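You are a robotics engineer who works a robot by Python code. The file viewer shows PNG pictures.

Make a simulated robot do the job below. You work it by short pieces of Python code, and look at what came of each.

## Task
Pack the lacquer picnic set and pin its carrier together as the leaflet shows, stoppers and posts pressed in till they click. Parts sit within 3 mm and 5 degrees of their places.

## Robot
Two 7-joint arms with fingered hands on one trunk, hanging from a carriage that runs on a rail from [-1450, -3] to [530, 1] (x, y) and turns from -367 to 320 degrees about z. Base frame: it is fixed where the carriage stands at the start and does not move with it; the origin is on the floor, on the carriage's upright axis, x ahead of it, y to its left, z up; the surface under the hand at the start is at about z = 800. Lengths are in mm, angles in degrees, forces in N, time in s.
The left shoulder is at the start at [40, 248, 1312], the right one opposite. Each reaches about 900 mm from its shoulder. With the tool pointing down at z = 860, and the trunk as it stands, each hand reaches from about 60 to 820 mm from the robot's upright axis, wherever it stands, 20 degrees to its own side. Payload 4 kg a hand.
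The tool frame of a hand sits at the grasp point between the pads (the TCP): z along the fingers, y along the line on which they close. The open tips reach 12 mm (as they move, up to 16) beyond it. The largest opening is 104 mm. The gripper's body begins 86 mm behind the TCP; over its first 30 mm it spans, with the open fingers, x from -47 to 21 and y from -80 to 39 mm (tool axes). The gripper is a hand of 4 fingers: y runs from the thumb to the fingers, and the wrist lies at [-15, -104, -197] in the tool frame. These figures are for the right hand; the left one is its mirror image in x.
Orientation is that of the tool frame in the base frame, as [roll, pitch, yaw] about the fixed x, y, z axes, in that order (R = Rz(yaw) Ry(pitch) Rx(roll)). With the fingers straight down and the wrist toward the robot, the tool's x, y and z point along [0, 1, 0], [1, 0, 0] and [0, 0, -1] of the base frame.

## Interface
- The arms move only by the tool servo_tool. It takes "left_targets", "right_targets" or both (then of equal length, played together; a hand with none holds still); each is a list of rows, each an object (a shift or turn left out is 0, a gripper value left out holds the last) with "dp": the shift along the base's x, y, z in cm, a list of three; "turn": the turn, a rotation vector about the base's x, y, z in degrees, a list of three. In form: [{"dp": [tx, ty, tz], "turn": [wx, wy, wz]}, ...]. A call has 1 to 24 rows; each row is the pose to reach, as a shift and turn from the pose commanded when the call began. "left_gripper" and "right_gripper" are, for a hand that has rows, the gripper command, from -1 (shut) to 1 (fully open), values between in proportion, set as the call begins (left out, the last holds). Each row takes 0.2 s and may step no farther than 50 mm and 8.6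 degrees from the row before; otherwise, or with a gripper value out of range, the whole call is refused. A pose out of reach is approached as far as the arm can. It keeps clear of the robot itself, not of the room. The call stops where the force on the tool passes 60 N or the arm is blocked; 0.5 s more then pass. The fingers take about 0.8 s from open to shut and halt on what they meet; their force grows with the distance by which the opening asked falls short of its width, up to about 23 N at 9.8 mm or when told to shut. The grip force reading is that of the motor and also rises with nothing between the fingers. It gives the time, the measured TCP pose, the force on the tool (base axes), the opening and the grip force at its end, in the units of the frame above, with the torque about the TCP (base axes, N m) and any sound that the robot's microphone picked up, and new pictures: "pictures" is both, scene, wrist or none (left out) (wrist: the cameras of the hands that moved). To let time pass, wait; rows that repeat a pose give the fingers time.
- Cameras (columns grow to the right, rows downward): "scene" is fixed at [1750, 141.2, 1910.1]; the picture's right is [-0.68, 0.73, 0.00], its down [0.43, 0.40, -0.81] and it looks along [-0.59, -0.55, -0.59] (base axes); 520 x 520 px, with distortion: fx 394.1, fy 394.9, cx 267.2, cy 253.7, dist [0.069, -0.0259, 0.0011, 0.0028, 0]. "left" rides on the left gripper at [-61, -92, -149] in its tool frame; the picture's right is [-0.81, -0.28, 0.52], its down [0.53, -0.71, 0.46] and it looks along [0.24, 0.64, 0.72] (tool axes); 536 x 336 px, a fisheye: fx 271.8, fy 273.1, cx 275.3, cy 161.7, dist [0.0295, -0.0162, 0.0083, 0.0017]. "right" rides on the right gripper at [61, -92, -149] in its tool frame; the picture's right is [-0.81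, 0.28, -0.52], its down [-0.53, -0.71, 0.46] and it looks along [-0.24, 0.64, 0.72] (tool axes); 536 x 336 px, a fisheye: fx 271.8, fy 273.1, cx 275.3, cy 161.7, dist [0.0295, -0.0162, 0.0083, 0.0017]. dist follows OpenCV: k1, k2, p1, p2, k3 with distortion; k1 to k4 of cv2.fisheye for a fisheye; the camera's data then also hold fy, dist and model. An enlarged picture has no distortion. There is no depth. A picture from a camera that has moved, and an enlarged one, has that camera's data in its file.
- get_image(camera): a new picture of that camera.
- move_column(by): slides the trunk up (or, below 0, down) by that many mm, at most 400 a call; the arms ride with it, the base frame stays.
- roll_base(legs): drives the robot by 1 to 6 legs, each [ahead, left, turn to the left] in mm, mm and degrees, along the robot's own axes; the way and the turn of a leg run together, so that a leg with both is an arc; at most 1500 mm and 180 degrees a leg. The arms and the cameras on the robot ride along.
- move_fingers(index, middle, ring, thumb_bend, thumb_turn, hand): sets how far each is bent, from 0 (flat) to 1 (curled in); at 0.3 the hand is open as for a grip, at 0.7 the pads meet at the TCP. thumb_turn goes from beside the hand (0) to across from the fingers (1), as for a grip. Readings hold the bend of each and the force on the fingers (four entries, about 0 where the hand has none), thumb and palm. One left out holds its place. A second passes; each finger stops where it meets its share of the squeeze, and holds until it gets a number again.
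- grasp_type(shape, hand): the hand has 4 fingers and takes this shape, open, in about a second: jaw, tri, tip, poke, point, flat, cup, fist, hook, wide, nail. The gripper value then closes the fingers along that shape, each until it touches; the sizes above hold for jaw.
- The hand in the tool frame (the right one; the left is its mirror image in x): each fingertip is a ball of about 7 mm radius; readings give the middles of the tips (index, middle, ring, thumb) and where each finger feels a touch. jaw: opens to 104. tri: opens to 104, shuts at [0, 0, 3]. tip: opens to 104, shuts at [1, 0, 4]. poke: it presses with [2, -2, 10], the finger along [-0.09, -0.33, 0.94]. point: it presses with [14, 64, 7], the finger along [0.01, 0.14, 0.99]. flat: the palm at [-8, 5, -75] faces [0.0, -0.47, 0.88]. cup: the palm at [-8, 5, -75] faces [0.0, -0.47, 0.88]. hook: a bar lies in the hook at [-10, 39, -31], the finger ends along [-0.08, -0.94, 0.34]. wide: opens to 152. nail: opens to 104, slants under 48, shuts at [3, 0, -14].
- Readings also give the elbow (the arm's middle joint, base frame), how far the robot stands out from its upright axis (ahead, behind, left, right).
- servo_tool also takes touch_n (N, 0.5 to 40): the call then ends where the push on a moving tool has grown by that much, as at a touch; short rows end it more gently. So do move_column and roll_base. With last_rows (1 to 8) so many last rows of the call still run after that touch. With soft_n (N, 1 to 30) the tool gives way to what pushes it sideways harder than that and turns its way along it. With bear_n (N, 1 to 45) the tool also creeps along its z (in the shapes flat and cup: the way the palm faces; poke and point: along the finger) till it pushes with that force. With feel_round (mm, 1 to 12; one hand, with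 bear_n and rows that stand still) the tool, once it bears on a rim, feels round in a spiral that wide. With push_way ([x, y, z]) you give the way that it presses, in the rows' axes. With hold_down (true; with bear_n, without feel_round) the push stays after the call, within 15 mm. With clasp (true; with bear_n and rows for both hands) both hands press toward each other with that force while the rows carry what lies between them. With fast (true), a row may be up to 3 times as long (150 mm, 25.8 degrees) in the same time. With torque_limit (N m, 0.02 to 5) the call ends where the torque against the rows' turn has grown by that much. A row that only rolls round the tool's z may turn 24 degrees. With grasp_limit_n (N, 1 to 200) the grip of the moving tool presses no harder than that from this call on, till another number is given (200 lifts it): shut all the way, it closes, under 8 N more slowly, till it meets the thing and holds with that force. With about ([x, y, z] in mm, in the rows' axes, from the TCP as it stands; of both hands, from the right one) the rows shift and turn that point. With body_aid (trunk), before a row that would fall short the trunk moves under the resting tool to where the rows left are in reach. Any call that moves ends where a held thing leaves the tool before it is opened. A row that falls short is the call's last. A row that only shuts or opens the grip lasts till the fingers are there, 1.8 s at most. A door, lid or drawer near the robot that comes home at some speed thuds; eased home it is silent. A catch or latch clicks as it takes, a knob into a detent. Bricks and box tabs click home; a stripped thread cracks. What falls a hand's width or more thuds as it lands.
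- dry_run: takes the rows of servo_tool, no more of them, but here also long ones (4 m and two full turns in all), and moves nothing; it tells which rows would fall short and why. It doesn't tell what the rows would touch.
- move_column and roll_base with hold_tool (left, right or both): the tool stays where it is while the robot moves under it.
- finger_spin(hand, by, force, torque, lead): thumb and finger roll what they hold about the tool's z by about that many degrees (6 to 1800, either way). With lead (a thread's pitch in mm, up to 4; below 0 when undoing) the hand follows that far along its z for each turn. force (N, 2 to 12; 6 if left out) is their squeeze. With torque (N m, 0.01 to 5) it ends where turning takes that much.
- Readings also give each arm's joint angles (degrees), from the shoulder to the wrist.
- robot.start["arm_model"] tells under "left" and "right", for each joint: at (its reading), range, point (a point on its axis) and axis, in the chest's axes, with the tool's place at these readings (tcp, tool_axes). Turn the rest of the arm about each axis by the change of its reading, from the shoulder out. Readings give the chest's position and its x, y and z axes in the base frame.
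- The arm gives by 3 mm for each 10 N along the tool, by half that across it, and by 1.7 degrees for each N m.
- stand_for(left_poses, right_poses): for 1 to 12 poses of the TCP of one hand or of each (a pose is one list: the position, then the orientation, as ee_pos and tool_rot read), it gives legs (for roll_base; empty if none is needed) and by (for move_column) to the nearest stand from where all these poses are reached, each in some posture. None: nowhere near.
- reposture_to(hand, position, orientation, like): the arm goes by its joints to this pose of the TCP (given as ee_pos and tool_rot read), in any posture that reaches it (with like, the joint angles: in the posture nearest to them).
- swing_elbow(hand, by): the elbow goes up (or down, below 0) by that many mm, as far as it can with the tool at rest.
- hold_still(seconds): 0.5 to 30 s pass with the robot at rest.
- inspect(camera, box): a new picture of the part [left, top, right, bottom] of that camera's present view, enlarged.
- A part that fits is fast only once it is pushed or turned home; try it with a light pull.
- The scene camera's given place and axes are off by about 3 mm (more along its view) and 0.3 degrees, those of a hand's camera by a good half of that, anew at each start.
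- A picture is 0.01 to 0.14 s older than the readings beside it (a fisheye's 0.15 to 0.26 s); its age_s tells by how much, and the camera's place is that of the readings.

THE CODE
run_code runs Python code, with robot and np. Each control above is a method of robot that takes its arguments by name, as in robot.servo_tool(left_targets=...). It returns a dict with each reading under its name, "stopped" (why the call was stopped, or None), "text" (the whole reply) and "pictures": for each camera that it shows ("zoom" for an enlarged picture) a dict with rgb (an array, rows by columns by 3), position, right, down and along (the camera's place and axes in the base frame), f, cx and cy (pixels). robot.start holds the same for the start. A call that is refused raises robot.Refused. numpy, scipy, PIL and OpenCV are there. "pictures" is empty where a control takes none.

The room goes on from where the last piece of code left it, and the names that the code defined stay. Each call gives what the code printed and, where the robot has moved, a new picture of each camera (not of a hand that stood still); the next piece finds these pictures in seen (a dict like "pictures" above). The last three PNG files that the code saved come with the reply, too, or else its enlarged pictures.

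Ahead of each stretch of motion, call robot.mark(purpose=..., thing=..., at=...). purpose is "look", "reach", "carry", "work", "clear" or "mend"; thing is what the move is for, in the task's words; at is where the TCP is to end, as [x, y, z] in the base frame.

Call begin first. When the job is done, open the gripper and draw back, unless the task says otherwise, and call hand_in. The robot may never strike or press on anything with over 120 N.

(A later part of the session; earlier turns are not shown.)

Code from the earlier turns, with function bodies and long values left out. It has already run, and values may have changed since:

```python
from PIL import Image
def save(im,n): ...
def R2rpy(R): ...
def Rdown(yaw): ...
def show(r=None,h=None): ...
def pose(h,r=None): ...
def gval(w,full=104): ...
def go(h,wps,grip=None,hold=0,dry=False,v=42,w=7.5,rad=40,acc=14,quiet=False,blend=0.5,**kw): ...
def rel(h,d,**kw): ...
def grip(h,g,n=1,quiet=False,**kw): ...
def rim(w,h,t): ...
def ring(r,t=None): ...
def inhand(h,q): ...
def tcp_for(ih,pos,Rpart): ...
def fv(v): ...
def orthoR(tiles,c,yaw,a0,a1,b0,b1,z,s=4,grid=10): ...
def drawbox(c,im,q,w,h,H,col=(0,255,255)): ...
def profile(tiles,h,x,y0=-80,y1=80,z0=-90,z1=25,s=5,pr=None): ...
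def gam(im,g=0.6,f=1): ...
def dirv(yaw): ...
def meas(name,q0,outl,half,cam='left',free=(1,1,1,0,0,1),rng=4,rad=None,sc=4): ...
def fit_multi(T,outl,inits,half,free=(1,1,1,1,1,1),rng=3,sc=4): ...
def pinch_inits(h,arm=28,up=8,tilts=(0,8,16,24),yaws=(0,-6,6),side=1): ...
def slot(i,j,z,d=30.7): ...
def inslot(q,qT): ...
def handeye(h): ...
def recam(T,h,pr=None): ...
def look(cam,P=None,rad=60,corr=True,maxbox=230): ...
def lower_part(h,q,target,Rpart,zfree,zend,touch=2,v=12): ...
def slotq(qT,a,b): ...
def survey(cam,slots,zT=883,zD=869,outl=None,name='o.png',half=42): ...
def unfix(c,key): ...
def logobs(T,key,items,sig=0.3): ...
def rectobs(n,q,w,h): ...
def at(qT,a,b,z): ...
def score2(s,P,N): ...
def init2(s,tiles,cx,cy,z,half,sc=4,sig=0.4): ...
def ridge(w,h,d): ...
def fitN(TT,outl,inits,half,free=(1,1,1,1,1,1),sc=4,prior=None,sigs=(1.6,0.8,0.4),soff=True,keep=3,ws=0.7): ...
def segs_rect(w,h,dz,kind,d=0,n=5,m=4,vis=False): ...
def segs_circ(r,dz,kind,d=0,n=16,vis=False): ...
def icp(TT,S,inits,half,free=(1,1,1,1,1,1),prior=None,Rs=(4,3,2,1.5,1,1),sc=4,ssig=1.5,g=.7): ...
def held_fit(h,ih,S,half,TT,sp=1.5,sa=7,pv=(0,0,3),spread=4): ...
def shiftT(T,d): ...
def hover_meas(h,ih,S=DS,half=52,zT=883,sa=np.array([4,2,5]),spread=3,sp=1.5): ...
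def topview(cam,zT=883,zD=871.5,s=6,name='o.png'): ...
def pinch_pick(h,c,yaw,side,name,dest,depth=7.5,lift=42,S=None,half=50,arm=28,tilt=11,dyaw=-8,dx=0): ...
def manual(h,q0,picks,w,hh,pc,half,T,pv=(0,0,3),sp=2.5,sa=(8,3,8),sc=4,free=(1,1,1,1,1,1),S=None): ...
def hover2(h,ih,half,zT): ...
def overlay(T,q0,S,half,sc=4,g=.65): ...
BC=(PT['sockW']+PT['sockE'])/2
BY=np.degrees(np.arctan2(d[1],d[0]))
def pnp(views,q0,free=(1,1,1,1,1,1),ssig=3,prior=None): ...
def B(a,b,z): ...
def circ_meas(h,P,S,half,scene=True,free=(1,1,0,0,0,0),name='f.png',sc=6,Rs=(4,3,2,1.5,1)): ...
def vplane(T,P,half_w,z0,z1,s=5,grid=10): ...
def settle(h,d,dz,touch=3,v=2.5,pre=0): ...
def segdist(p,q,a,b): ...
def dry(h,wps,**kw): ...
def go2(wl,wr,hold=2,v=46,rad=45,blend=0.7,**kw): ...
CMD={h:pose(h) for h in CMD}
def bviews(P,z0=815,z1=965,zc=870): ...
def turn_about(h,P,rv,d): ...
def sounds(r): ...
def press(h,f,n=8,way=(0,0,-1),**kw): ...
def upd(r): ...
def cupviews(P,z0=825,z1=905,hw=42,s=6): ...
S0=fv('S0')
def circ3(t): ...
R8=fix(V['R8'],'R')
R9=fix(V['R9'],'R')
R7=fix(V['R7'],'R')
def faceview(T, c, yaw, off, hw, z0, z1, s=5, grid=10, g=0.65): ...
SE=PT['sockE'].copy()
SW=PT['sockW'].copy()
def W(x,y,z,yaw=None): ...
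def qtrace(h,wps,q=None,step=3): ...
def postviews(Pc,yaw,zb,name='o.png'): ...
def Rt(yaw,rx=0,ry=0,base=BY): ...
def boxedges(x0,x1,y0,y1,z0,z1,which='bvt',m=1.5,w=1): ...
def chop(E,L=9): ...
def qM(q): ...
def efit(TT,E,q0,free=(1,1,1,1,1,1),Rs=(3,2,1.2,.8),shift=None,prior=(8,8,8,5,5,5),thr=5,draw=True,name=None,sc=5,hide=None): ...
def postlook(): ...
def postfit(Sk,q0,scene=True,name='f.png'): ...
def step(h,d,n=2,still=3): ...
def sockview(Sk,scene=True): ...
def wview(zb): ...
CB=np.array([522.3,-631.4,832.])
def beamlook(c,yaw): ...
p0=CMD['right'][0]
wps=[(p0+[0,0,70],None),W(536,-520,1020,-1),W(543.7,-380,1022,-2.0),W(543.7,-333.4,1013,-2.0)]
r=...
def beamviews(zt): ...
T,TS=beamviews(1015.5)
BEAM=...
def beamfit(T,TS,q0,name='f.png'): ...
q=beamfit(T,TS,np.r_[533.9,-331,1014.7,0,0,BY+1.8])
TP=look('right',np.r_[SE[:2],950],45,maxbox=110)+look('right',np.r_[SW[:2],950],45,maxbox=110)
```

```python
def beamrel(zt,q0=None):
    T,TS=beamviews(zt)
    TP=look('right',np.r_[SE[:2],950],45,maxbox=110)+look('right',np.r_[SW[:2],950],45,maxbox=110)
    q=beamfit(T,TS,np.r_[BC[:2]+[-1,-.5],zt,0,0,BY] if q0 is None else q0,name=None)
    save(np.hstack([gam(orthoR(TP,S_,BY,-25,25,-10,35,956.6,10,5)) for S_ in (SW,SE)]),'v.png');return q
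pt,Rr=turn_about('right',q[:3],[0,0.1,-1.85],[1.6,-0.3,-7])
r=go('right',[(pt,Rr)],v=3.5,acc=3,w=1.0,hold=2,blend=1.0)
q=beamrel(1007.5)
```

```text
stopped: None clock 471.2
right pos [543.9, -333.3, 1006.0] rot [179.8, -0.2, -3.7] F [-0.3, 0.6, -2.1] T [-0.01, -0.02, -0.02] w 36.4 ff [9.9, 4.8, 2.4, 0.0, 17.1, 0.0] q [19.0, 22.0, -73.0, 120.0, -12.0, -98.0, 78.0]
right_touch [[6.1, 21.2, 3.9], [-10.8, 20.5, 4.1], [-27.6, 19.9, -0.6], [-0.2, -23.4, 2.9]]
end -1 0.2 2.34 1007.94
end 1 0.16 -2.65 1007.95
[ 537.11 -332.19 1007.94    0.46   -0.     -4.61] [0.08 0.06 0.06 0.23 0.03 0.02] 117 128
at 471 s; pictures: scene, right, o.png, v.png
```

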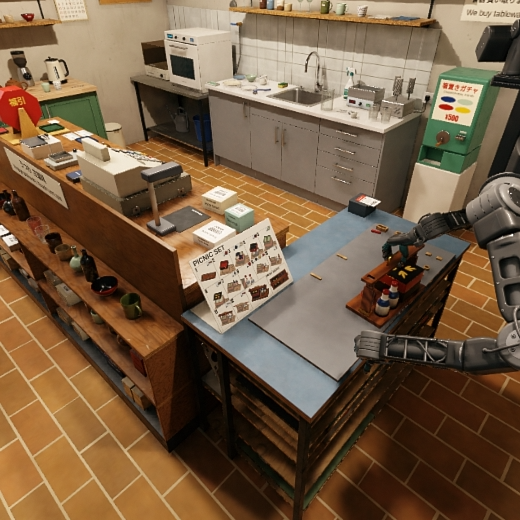

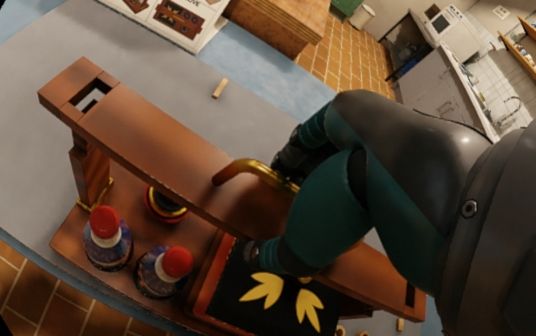

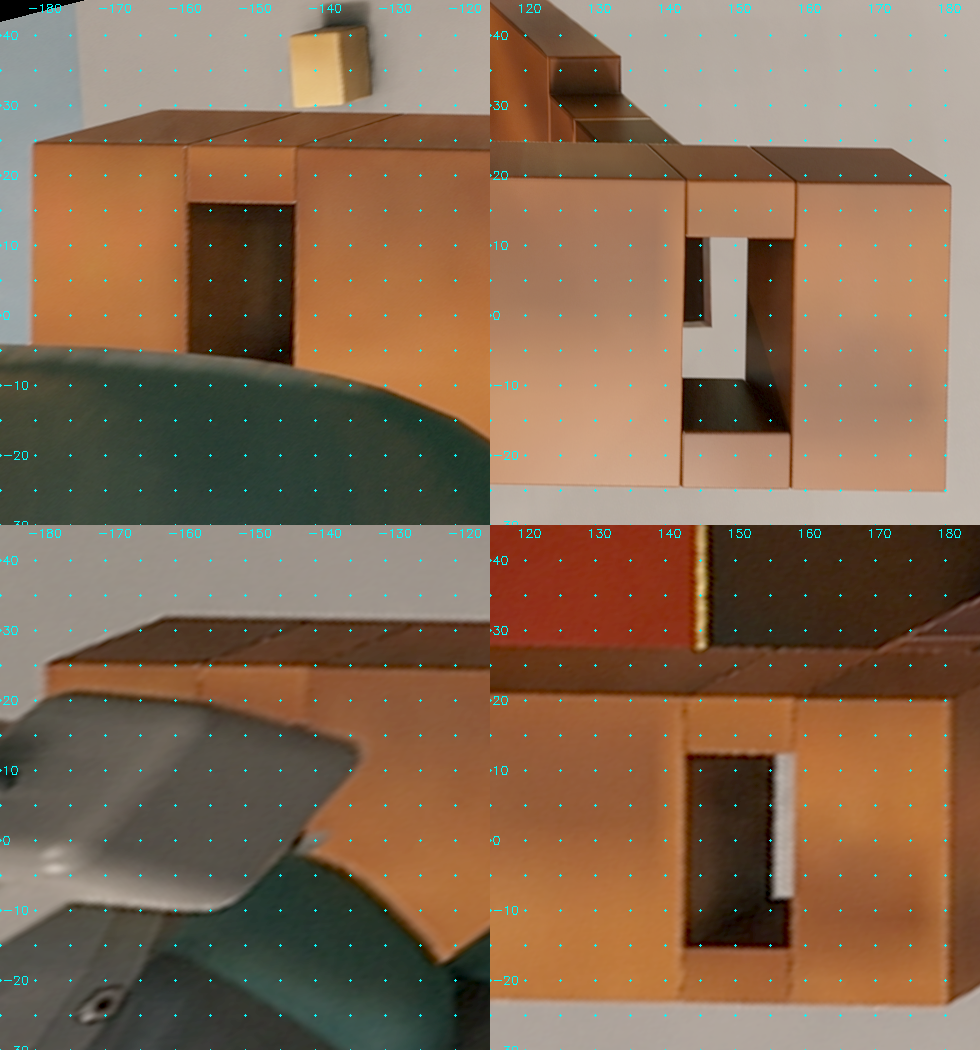

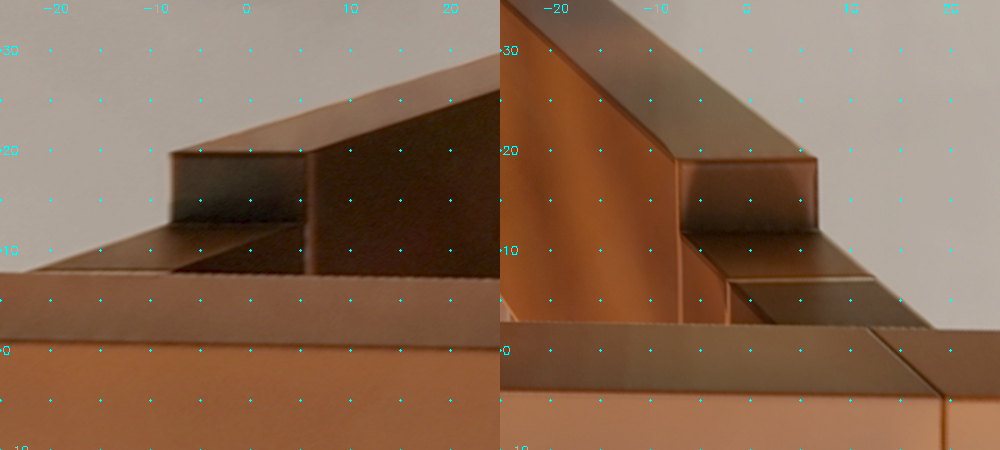

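```python
pt,Rr=turn_about('right',q[:3],[-0.3,0,0.75],[-0.5,0,-3])
r=go('right',[(pt,Rr)],v=1.5,acc=1.5,w=0.5,hold=1,blend=1.0)
q=beamrel(1005)
```

```text
stopped: None clock 472.2
right pos [544.0, -333.1, 1003.3] rot [179.9, -0.3, -3.1] F [0.2, 0.2, -1.3] T [-0.02, 0.0, -0.03] w 36.4 ff [9.8, 4.7, 2.4, 0.1, 17.0, 0.0] q [19.0, 22.0, -73.0, 120.0, -12.0, -97.0, 78.0]
right_touch [[5.9, 21.5, 3.8], [-11.0, 20.7, 3.7], [-27.8, 19.9, -0.1], [-0.1, -22.5, 3.7]]
end -1 -0.03 0.89 1004.96
end 1 -0.03 -0.61 1005.85
[ 536.92 -331.88 1005.4     0.62   -0.17   -3.94] [0.07 0.05 0.06 0.21 0.02 0.02] 146 154
at 472 s; pictures: scene, o.png, v.png
```

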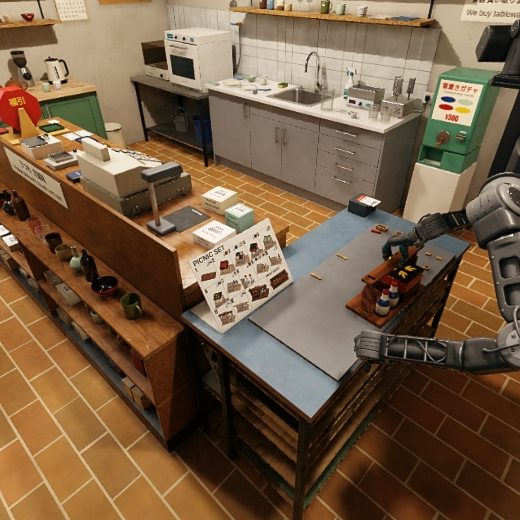

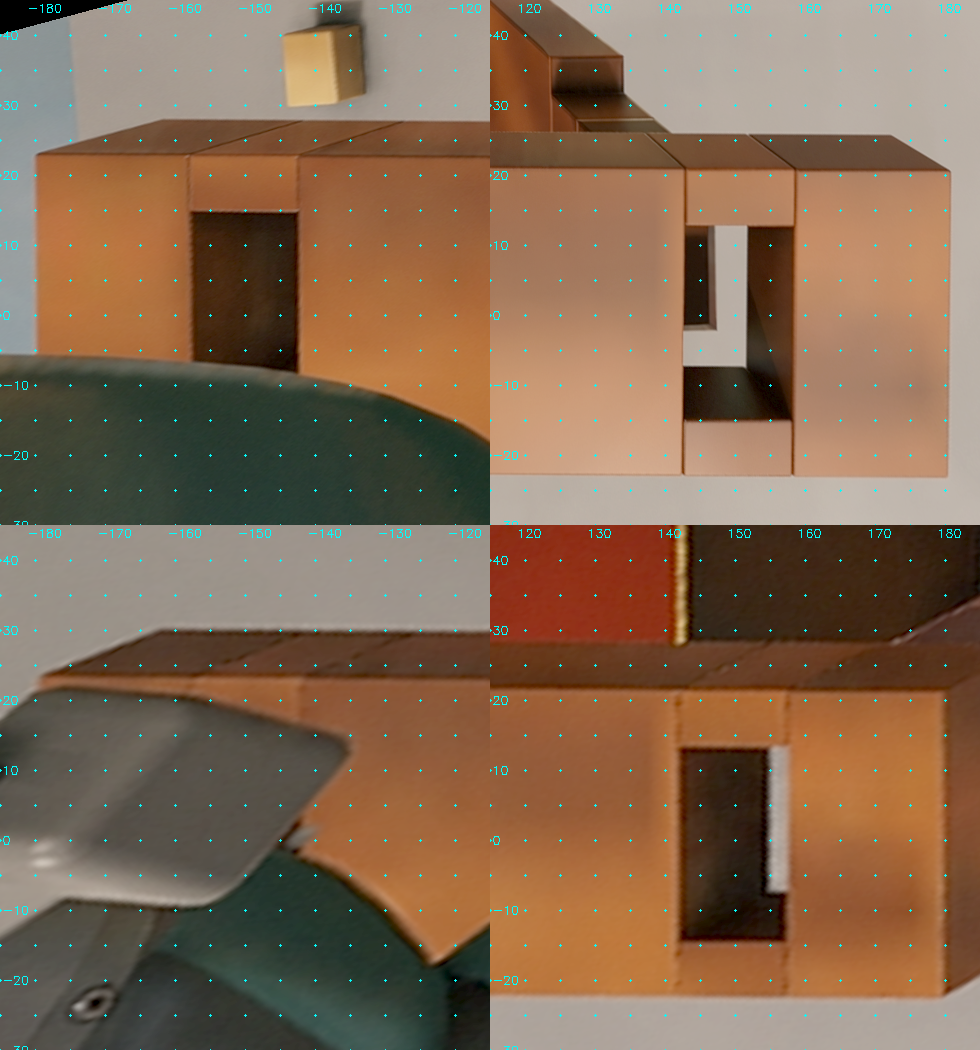

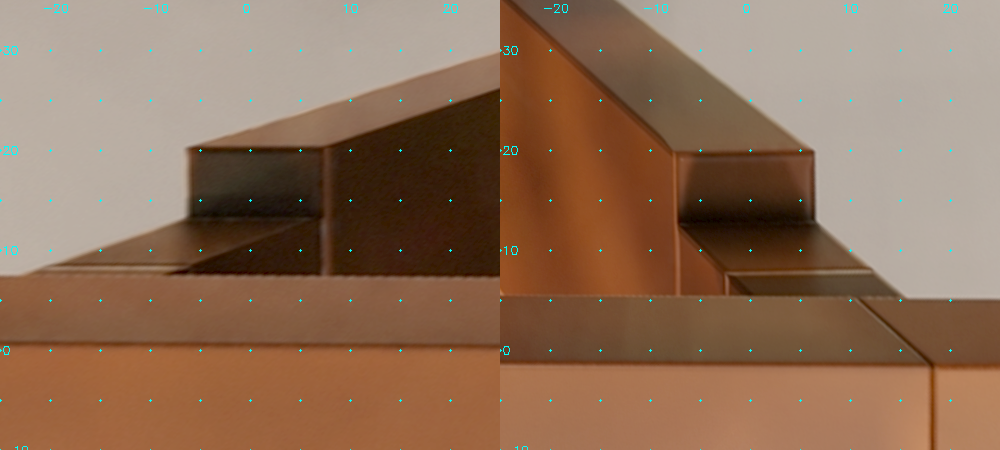

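```python
r=rel('right',[0,0,-40],v=3,acc=3,touch_n=3.5)
q=beamrel(CMD['right'][0][2]+2.2)
```

```text
!! short by [ 1.  -0.1  2.6] 0.0
stopped: stopped in row 14 (right hand): the force on the tool changed by as much as was asked; the commanded pose now lies on the row's line, as far along as the tool got clock 475.7
right pos [545.0, -333.2, 965.9] rot [179.9, -0.3, -3.1] F [-0.3, -1.1, -1.3] T [0.02, 0.03, 0.03] w 36.1 ff [10.2, 4.5, 2.2, 0.1, 16.9, 0.0] q [18.0, 22.0, -75.0, 115.0, -13.0, -92.0, 80.0]
right_touch [[6.3, 19.9, 4.4], [-10.9, 20.3, 4.1], [-28.3, 19.9, 0.7], [-0.6, -24.0, 2.6]]
end -1 1.0 1.21 967.59
end 1 0.99 -0.4 968.77
[ 537.96 -331.68  968.18    0.96   -0.23   -3.96] [0.09 0.06 0.08 0.22 0.03 0.02] 124 142
at 476 s; pictures: scene, right, o.png, v.png
```

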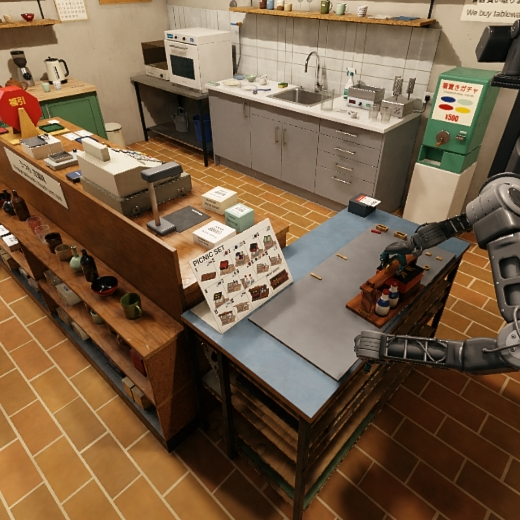

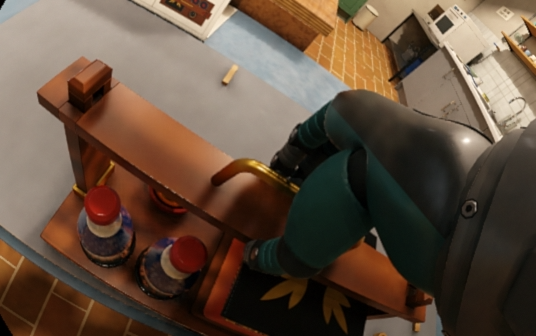

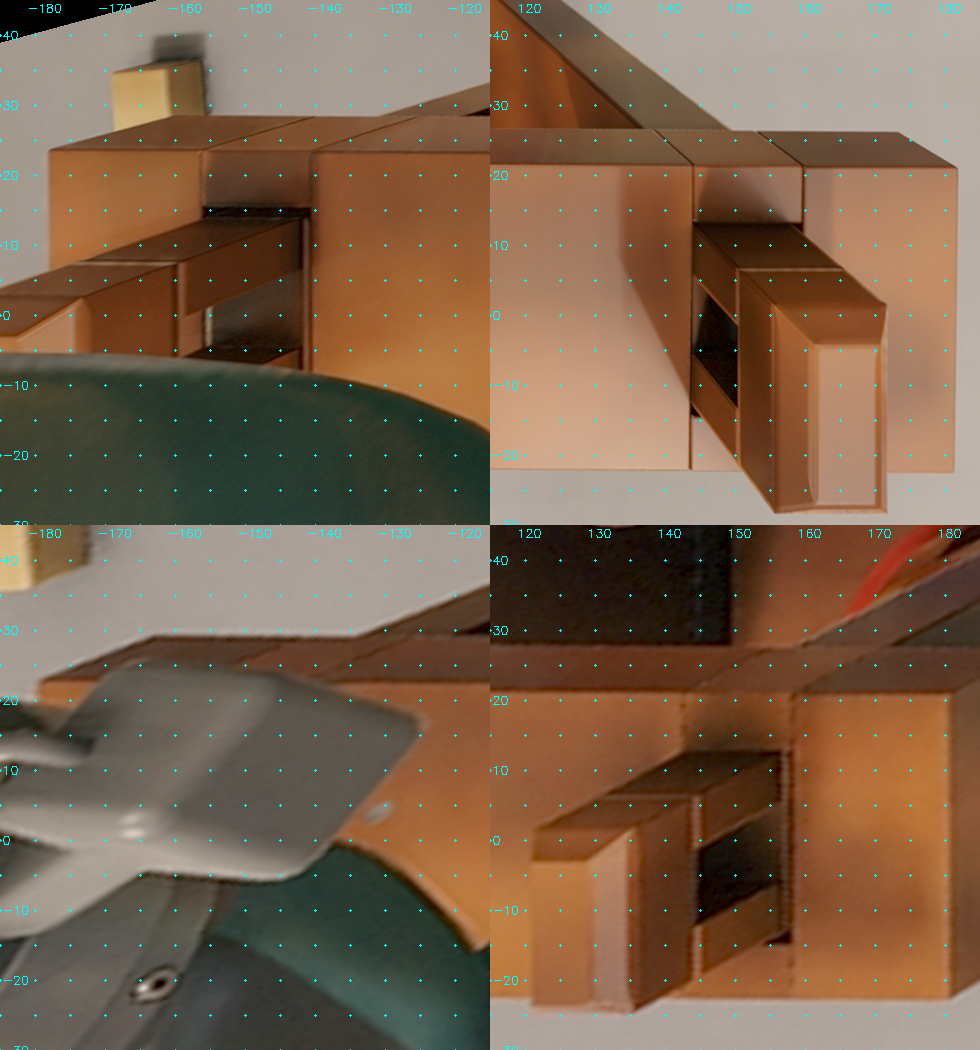

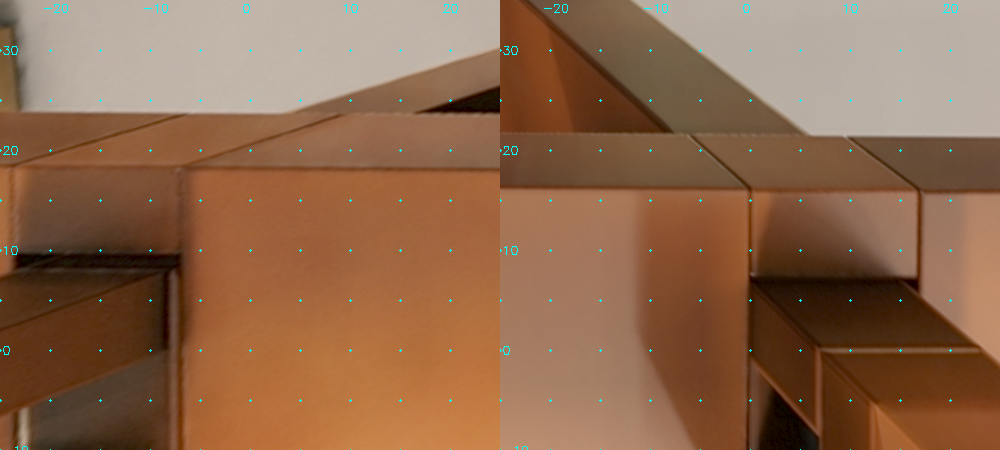

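```python
pa=np.array([118,-445.]);pb_=np.array([120,-612.])
R0_=fv('R0')
save(np.vstack([np.hstack([gam(orthoR(t,c_,0,-30,30,-38,38,822,6)) for t in (R7,R8,R9,S0)]) for c_ in (pa,pb_)]),'o.png')
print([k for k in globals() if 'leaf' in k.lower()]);import os;print([f for f in os.listdir('.') if f.endswith('png')])
```

```text
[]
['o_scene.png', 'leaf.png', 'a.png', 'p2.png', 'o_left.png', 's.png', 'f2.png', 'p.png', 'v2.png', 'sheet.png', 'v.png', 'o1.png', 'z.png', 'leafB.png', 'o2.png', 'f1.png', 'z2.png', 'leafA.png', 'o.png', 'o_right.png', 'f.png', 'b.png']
at 476 s; pictures: o.png
```

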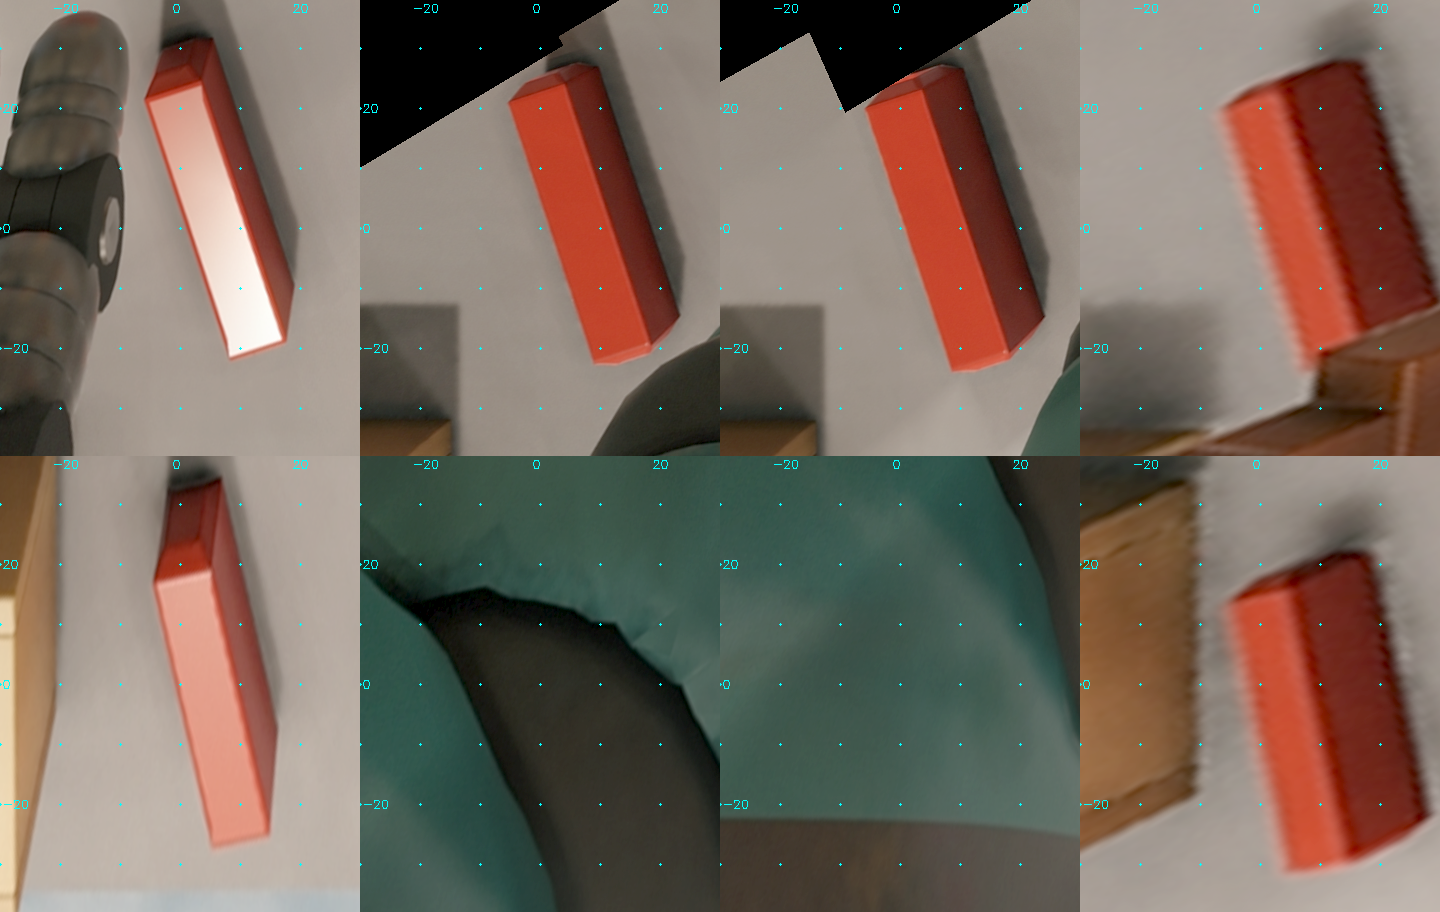

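View leafB.png

```text
The path leafB.png is not an absolute path, it should start with `/`. Maybe you meant /leafB.png?
```

```python
print(os.getcwd())
im=Image.open('leafB.png');print(im.size);im.save('l1.png')
im=Image.open('leaf.png');print(im.size);im.save('l2.png')
```

```text
/workdir/runs/start0
(1200, 1125)
(1600, 1200)
at 476 s; pictures: l1.png, l2.png
```

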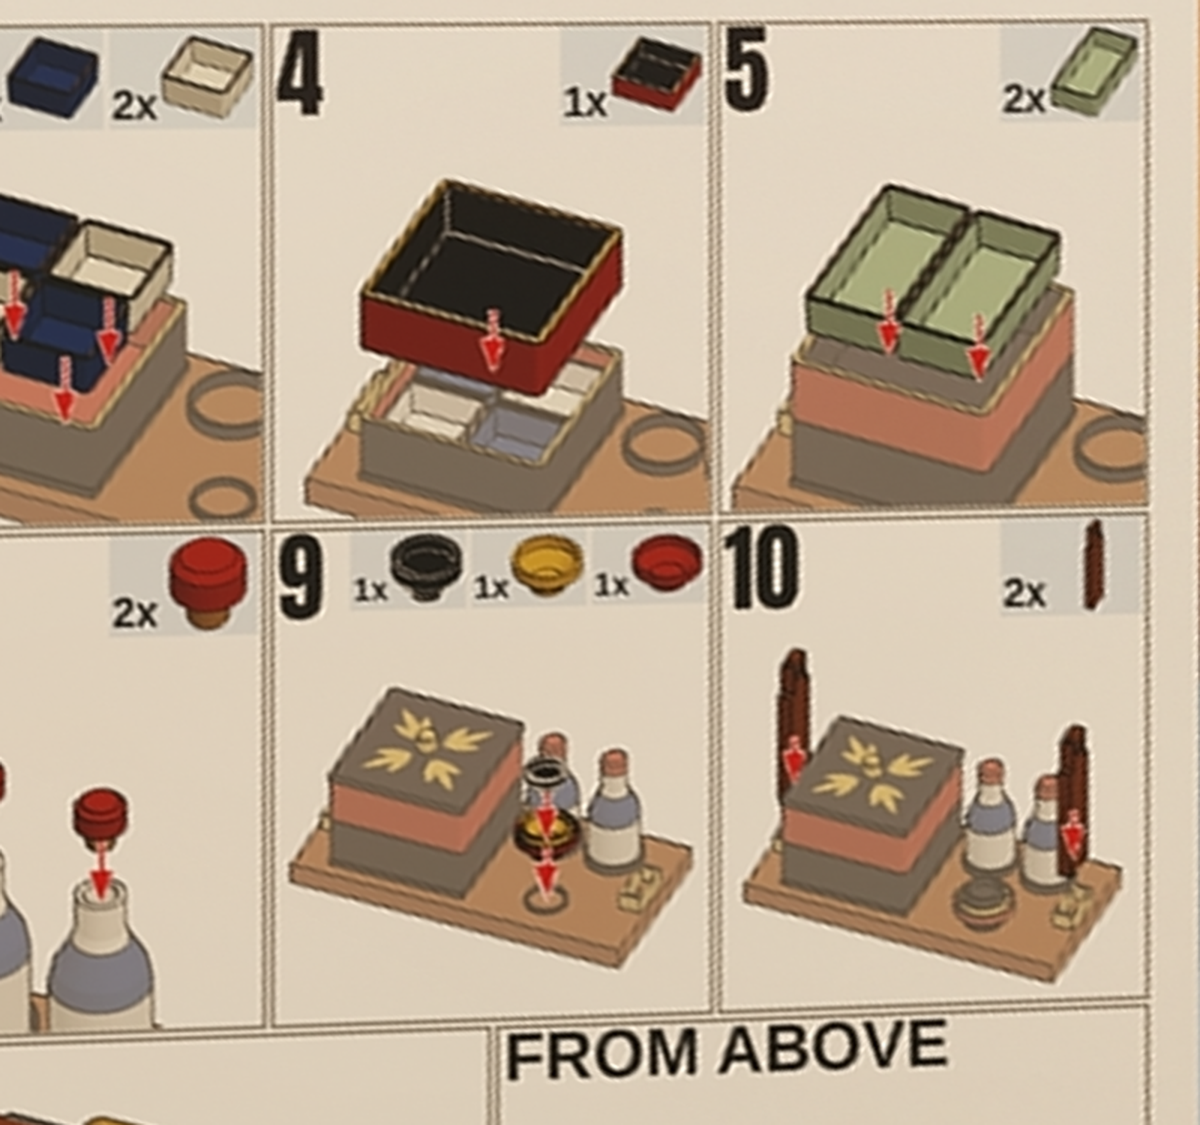

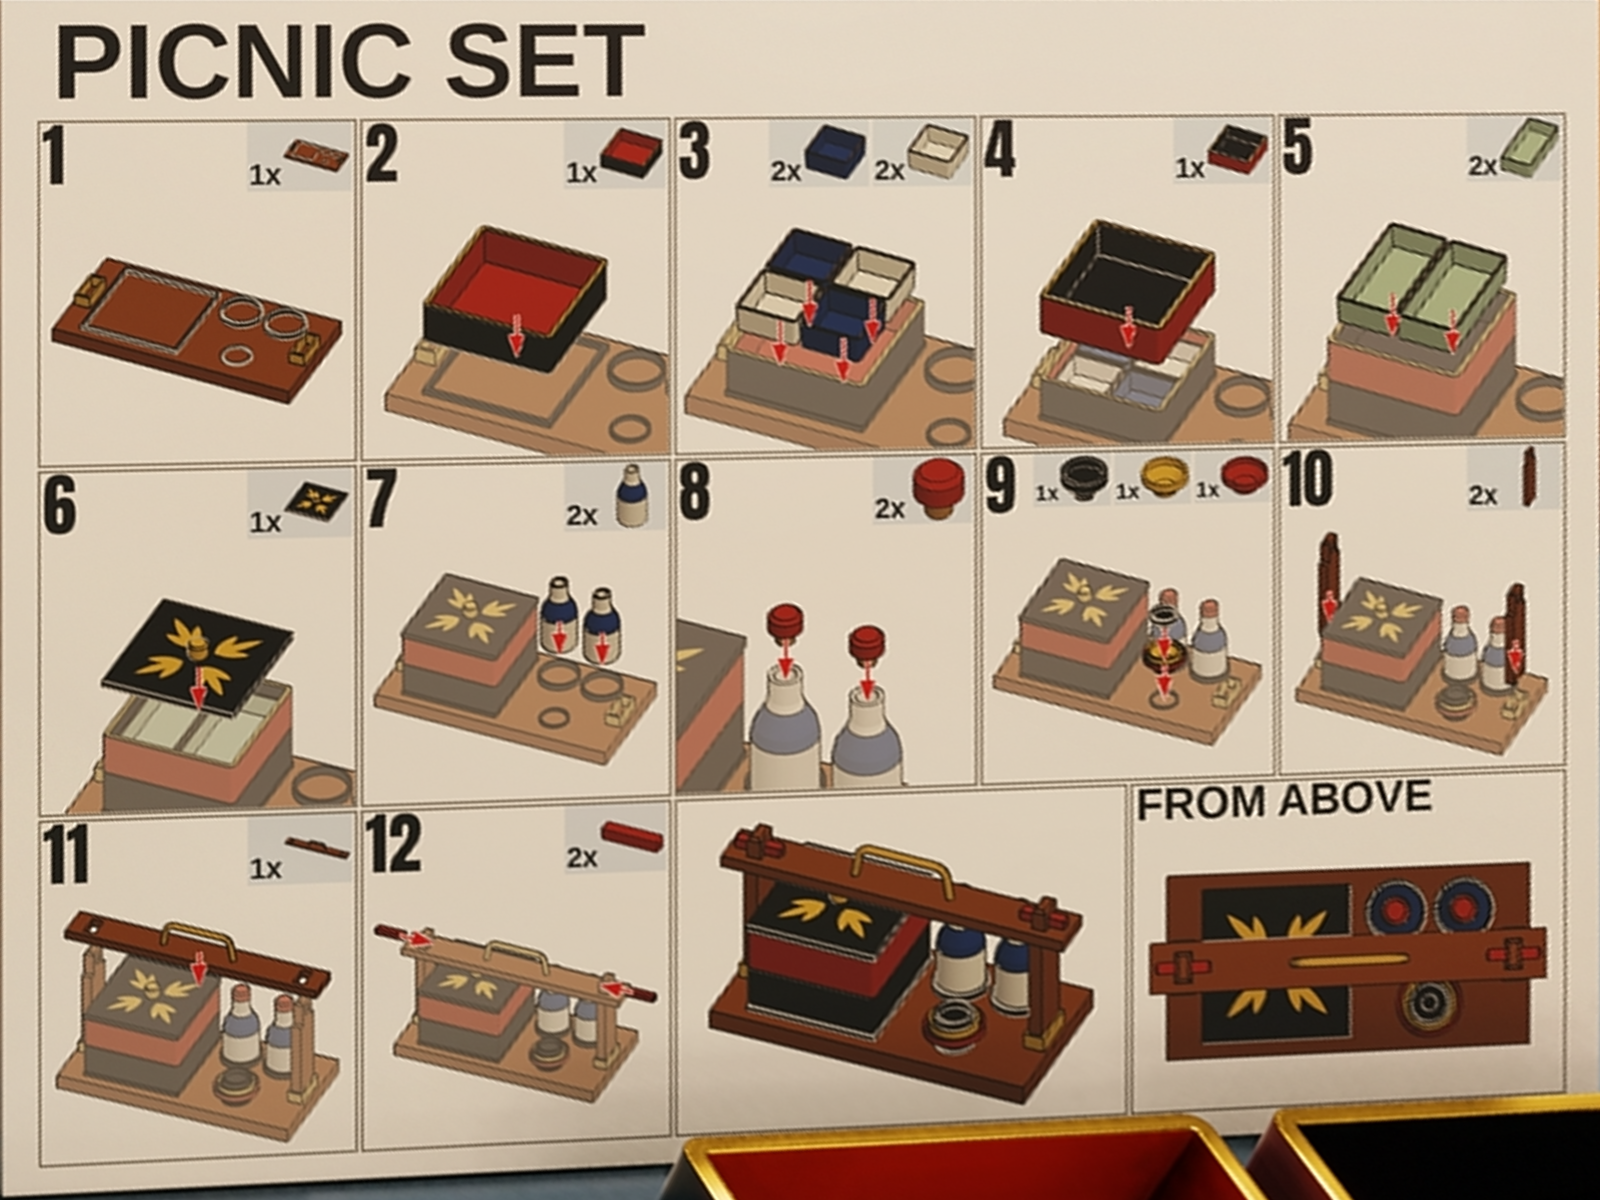

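```python
PIN=[e for e in chop(boxedges(-22.7,22.7,-5,5,-5,5,'bvt',m=1),6)]
qa,sd,n,N=efit([R7,R8,R9],PIN,np.r_[124.3,-444.3,817.3,0,0,107.7],free=(1,1,1,0,0,1),Rs=(2,1.5,1,.7),name='f.png',sc=9);print(np.round(qa,2),sd,n,N)
qb,sd,n,N=efit([R7,S0],PIN,np.r_[125,-617,817.3,0,0,102],free=(1,1,0,0,0,1),Rs=(2,1.5,1,.7),name='s.png',sc=9);print(np.round(qb,2),sd,n,N)
GO=16.5
ya=qa[5]-180;yb=qb[5]-180
GA=qa[:2]-GO*dirv(ya)[:2];GB=qb[:2]+GO*dirv(yb)[:2];print(GA,ya,GB,yb)
p0=CMD['right'][0]
wa=[(p0+[0,0,65],None),W(400,-440,1035,-15),W(200,-450,950,-55),W(*GA,860,ya)]
wa2=wa+[W(*GA,823),W(*GA,900),W(230,-380,985,-25),(B(-215,0,985),Rdown(BY)),(B(-167,0,980),None)]
wb=wa2+[(B(-175,0,1015),None),W(250,-450,1000,-30),W(150,-600,900,-70),W(*GB,860,yb),W(*GB,823),W(*GB,900),W(400,-560,980,-30),W(740,-450,1000,-5),(B(215,0,985),Rdown(BY)),(B(167,0,980),None)]
print(dry('right',wa),dry('right',wa2),dry('right',wb))
qtrace('right',wb,step=4)
```

```text
[ 123.83 -444.11  816.93    0.      0.    108.33] [0.12 0.17 0.22 0.   0.   0.21] 68 72
[ 125.03 -616.08  817.3     0.      0.    102.4 ] [0.07 0.19 0.   0.   0.   0.28] 50 53
[ 118.63765181 -428.44953688] -71.67299771708194 [ 128.57781803 -632.19408045] -77.59561285485624
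True True True
[ 545. -333.  980.] [180.  -0.  -3.] [ 19.  22. -75. 117. -13. -94.  79.] 0.0
[ 456. -399. 1033.] [180.  -0. -10.] [ 21.  33. -62. 125.  -2. -96.  76.] 0.0
[ 313. -444.  998.] [180.   0. -32.] [ 15.  45. -49. 120.   3. -92.  88.] 0.0
[ 173. -443.  921.] [180.   0. -60.] [  6.  49. -40. 105.   5. -87. 105.] 0.0
[ 123. -427.  888.] [180.   0. -72.] [  3.  49. -36.  99.   6. -85. 112.] 0.0
[ 186. -399.  951.] [180.   0. -44.] [ -1.  61. -40. 120.   5. -80. 101.] 0.0
[ 278. -348.  985.] [180.   0. -14.] [ -3.  66. -47. 134.  -1. -72.  87.] 0.0
[ 336. -351. 1012.] [180.   0. -10.] [  2.  56. -50. 137.  -2. -81.  79.] 0.0
[ 235. -473.  984.] [180.  -0. -36.] [ 10.  50. -40. 114.   7. -83.  85.] 0.0
[ 161. -584.  911.] [180.   0. -66.] [ 26.  31. -38.  72.   3. -81.  95.] 0.0
[ 136. -630.  891.] [180.   0. -78.] [ 39.  21. -38.  45.   1. -76.  99.] 0.0
[ 283. -591.  946.] [180.   0. -50.] [ 29.  26. -45.  81.   1. -86.  89.] 0.0
[ 439. -548.  982.] [180.   0. -27.] [ 30.  20. -55.  92.  -1. -88.  80.] 0.0
[ 596. -497.  992.] [180.   0. -16.] [ 33.   4. -65.  86.  -5. -91.  79.] 0.0
[ 741. -427.  997.] [180.   0.  -5.] [ 34. -14. -73.  72.  -8. -89.  79.] 0.0
[ 704. -343.  980.] [180.   0.  -4.] [ 26.  -5. -80.  89. -12. -96.  84.] 0.0
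at 476 s; pictures: scene, f.png, s.png
```

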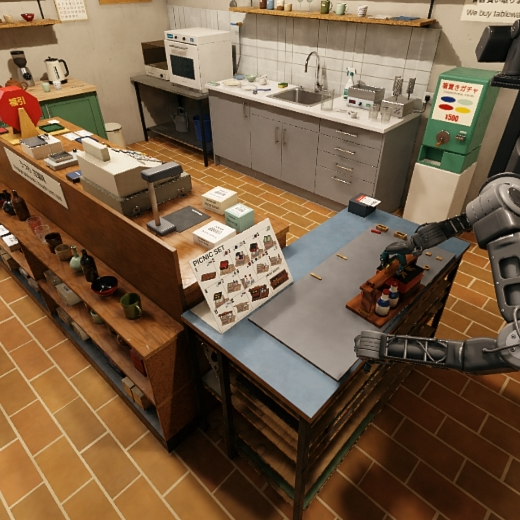

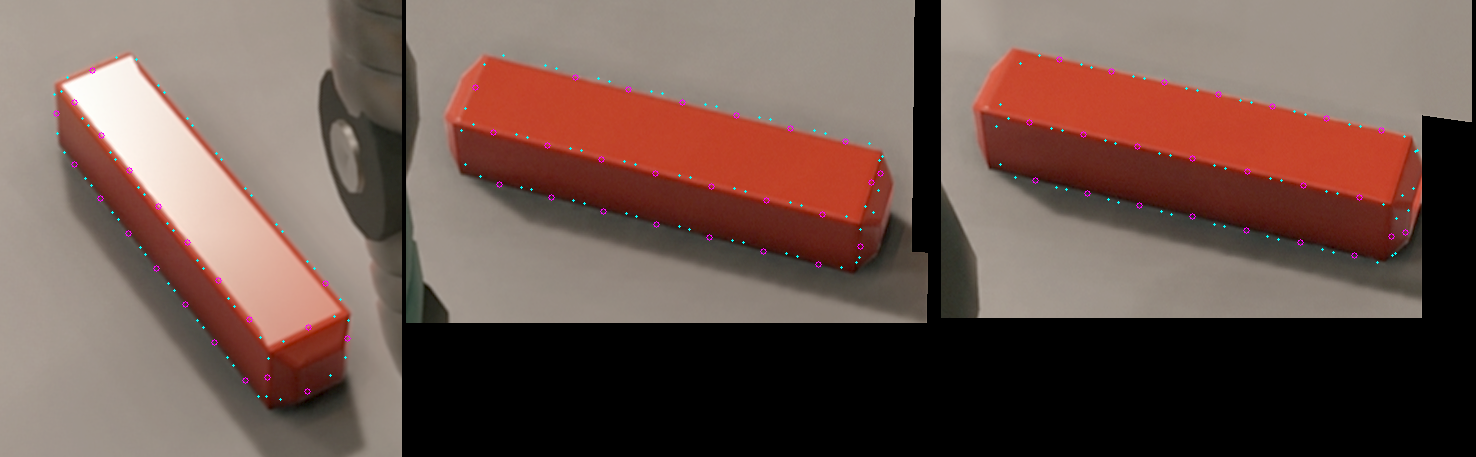

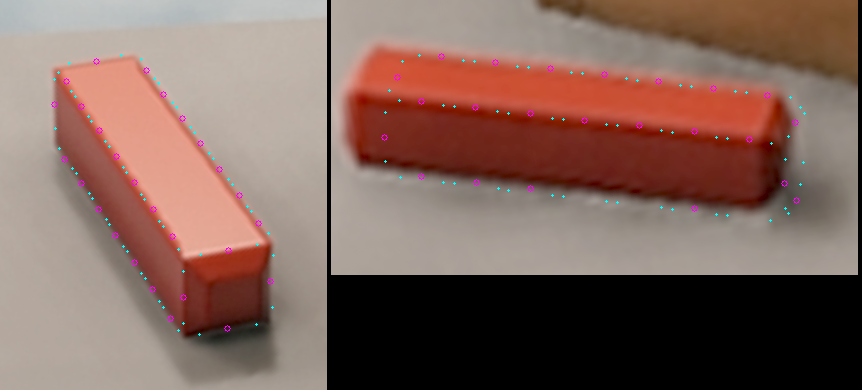

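```python
robot.mark(purpose='clear',thing='beam',at=[545,-333,1030])
r=grip('right',gval(62),quiet=True);print(r['right_gripper_width'],r['right_finger forces'],r['right_force'])
CMD['right']=pose('right');p0=CMD['right'][0]
robot.mark(purpose='reach',thing='pin 1',at=[119,-428,823])
GO=17.5;GA=qa[:2]-GO*dirv(ya)[:2]
wa=[(p0+[0,0,72],None),W(400,-450,1035,-15),W(200,-450,950,-55),W(*GA,872,ya)]
if dry('right',wa):
    r=go('right',wa,hold=1,v=42,rad=25)
    r=upd(robot.grasp_type(shape='tip',hand='right'));show(r,'right');print(r['right_fingertips'],r['right_elbow'])
print(CMD['right'][0])
T=look('right',qa[:3],34,maxbox=110)
q,sd,n,N=efit([T],PIN,qa,free=(1,1,0,0,0,1),Rs=(3,2,1.5,1,.7),name='f.png',sc=9);print(np.round(q,2),sd,n,N)
TW=look('scene',np.r_[SW[:2],970],40,maxbox=70);TE=look('scene',np.r_[SE[:2],970],40,maxbox=70)
save(np.hstack([faceview(TW,SW,BY,7,32,940,1005,8,5),faceview(TE,SE,BY,7,32,940,1005,8,5)]),'v.png')
```

```text
61.4 [0.0, 0.1, 0.0, 0.0, 0.0, 0.0] [0.8, 0.5, -0.3]
stopped: None clock 480.7
right pos [117.8, -427.1, 871.7] rot [179.7, 0.0, -71.5] F [-0.5, -0.2, 0.7] T [0.0, 0.01, 0.01] w 61.4 ff [0.0, 0.1, 0.0, 0.0, 0.0, 0.1] q [3.0, 47.0, -36.0, 95.0, 4.0, -83.0, 112.0]
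stopped: None clock 481.6
right pos [118.5, -428.1, 871.8] rot [179.7, 0.0, -71.4] F [-0.5, -0.6, -0.8] T [0.02, -0.01, 0.01] w 99.1 ff [0.0, 0.1, 0.0, 0.1, 0.0, 0.1] q [3.0, 47.0, -36.0, 96.0, 4.0, -83.0, 112.0]
[[-0.4, 58.0, 2.8], [-8.9, -3.8, -42.3], [-23.9, -6.4, -54.2], [0.1, -58.5, 2.3]] [56.0, -92.1, 1203.3]
[ 118.06160597 -427.30012974  871.85      ]
[ 122.15 -445.43  816.93    0.      0.    107.93] [0.08 0.18 0.   0.   0.   0.28] 25 26
at 482 s; pictures: scene, right, f.png, v.png
```

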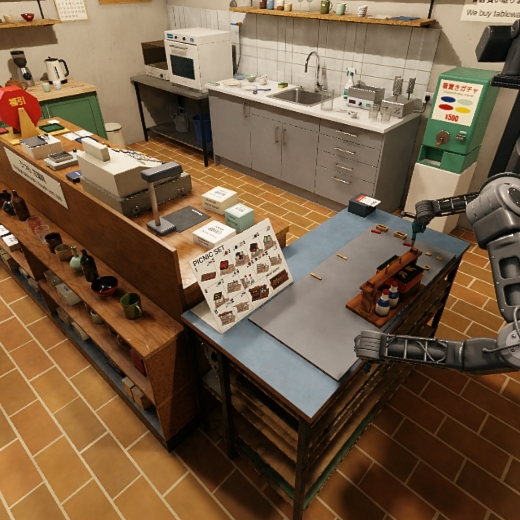

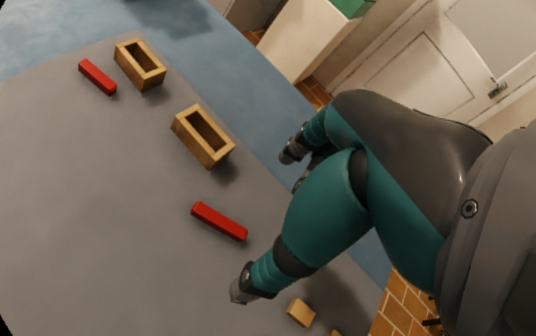

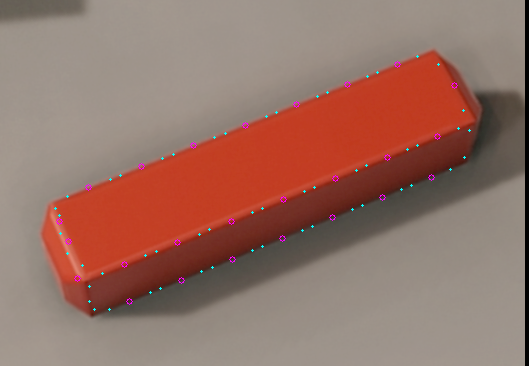

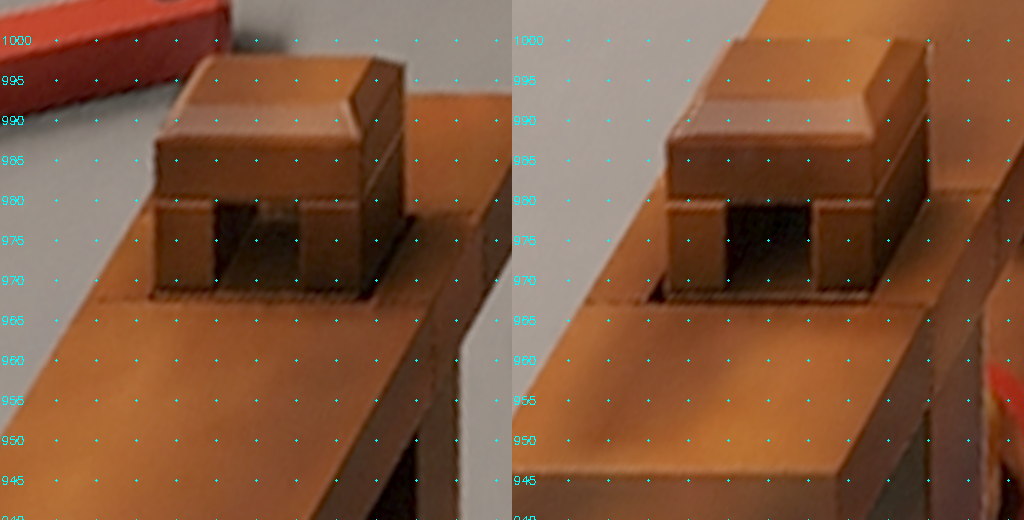

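```python
qa=q;ya=qa[5]-180;GA=qa[:2]-GO*dirv(ya)[:2]+0.5*dirv(ya-90)[:2]
r=go('right',[W(*GA,828,ya)],v=12,acc=6,hold=2,grip=gval(22));print(CMD['right'][0],r['right_fingertips'])
def pinview(zc,name='o.png',sgn=1):
    p,R=CMD['right'];yaw=R2rpy(R)[2];c=p+R@[sgn*GO,0,0];c[2]=zc
    T=look('right',c,36,maxbox=110);TS=look('scene',c+[0,0,5],40,maxbox=70)
    save(np.hstack([gam(orthoR(t,p,yaw,-20 if sgn>0 else -50,50 if sgn>0 else 20,-25,25,zc+5,10,5)) for t in (T,TS)]),name);return T,TS
T,TS=pinview(817.2)
```

```text
stopped: None clock 483.5
right pos [115.2, -429.1, 828.4] rot [179.6, 0.1, -72.0] F [0.6, -0.3, -0.4] T [-0.01, 0.03, 0.03] w 21.6 ff [0.1, 0.1, 0.0, 0.0, 0.1, 0.1] q [4.0, 43.0, -38.0, 86.0, 2.0, -78.0, 113.0]
[ 115.74492312 -429.01826695  828.2       ] [[-0.2, 17.9, 3.6], [-8.7, -4.2, -46.9], [-25.0, -6.8, -55.7], [-0.3, -20.6, 3.5]]
at 484 s; pictures: scene, right, o.png
```

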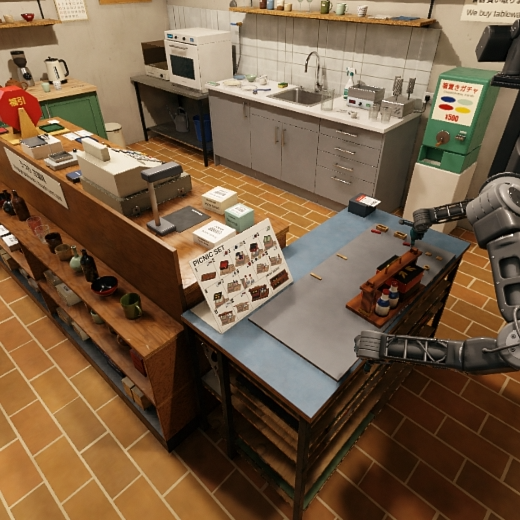

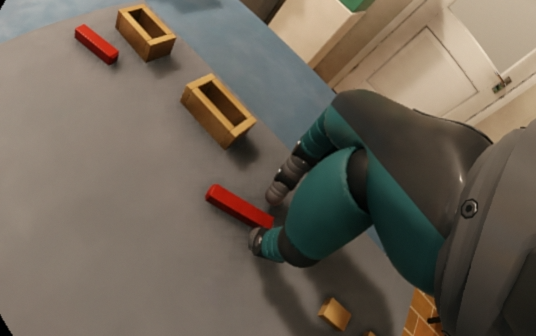

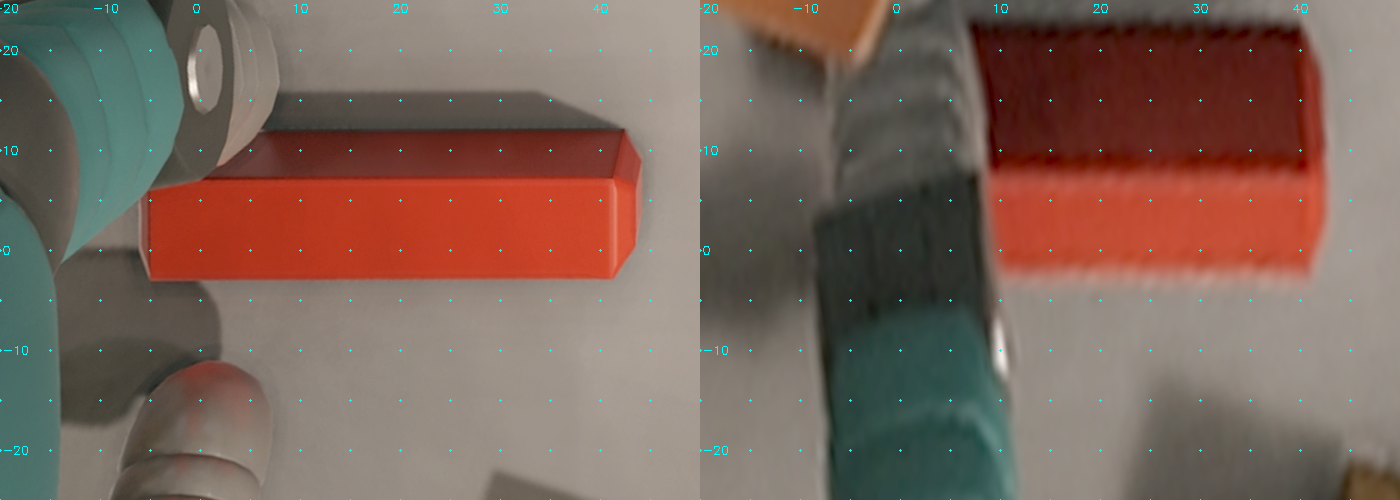

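```python
d=0.7*dirv(ya+90)[:2]
r=rel('right',np.r_[d,-8],v=2,acc=2,touch_n=1.3)
r=grip('right',-1,grasp_limit_n=12,quiet=True)
r=grip('right',-1,n=2)
T,TS=pinview(817.2)
```

```text
!! short by [-0.6 -1.2  4.5] 0.1
stopped: stopped in row 4 (right hand): the force on the tool changed by as much as was asked; the commanded pose now lies on the row's line, as far along as the tool got clock 484.9
right pos [115.8, -430.0, 824.7] rot [179.7, 0.1, -72.0] F [0.6, -0.1, 0.5] T [0.01, -0.03, -0.01] w 21.2 ff [0.1, 0.1, 0.1, 0.0, 0.7, 0.0] q [5.0, 42.0, -38.0, 86.0, 1.0, -77.0, 113.0]
right_touch [None, None, None, [3.1, -23.4, 12.2]]
stopped: None clock 486.9
right pos [115.4, -429.7, 824.6] rot [179.6, 0.1, -72.0] F [0.7, -0.2, 0.7] T [-0.02, 0.01, 0.02] w 4.6 ff [11.8, 0.0, 0.0, 0.1, 11.8, 0.0] q [5.0, 42.0, -38.0, 85.0, 1.0, -77.0, 113.0]
right_touch [[1.4, 4.0, 4.1], None, None, [0.1, -6.1, 3.4]]
 tips [[0.7, 9.7, 3.8], [-9.4, -2.7, -55.2], [-24.5, -5.5, -64.0], [-0.9, -10.2, 3.1]] gf 11.7
at 487 s; pictures: scene, right, o.png
```

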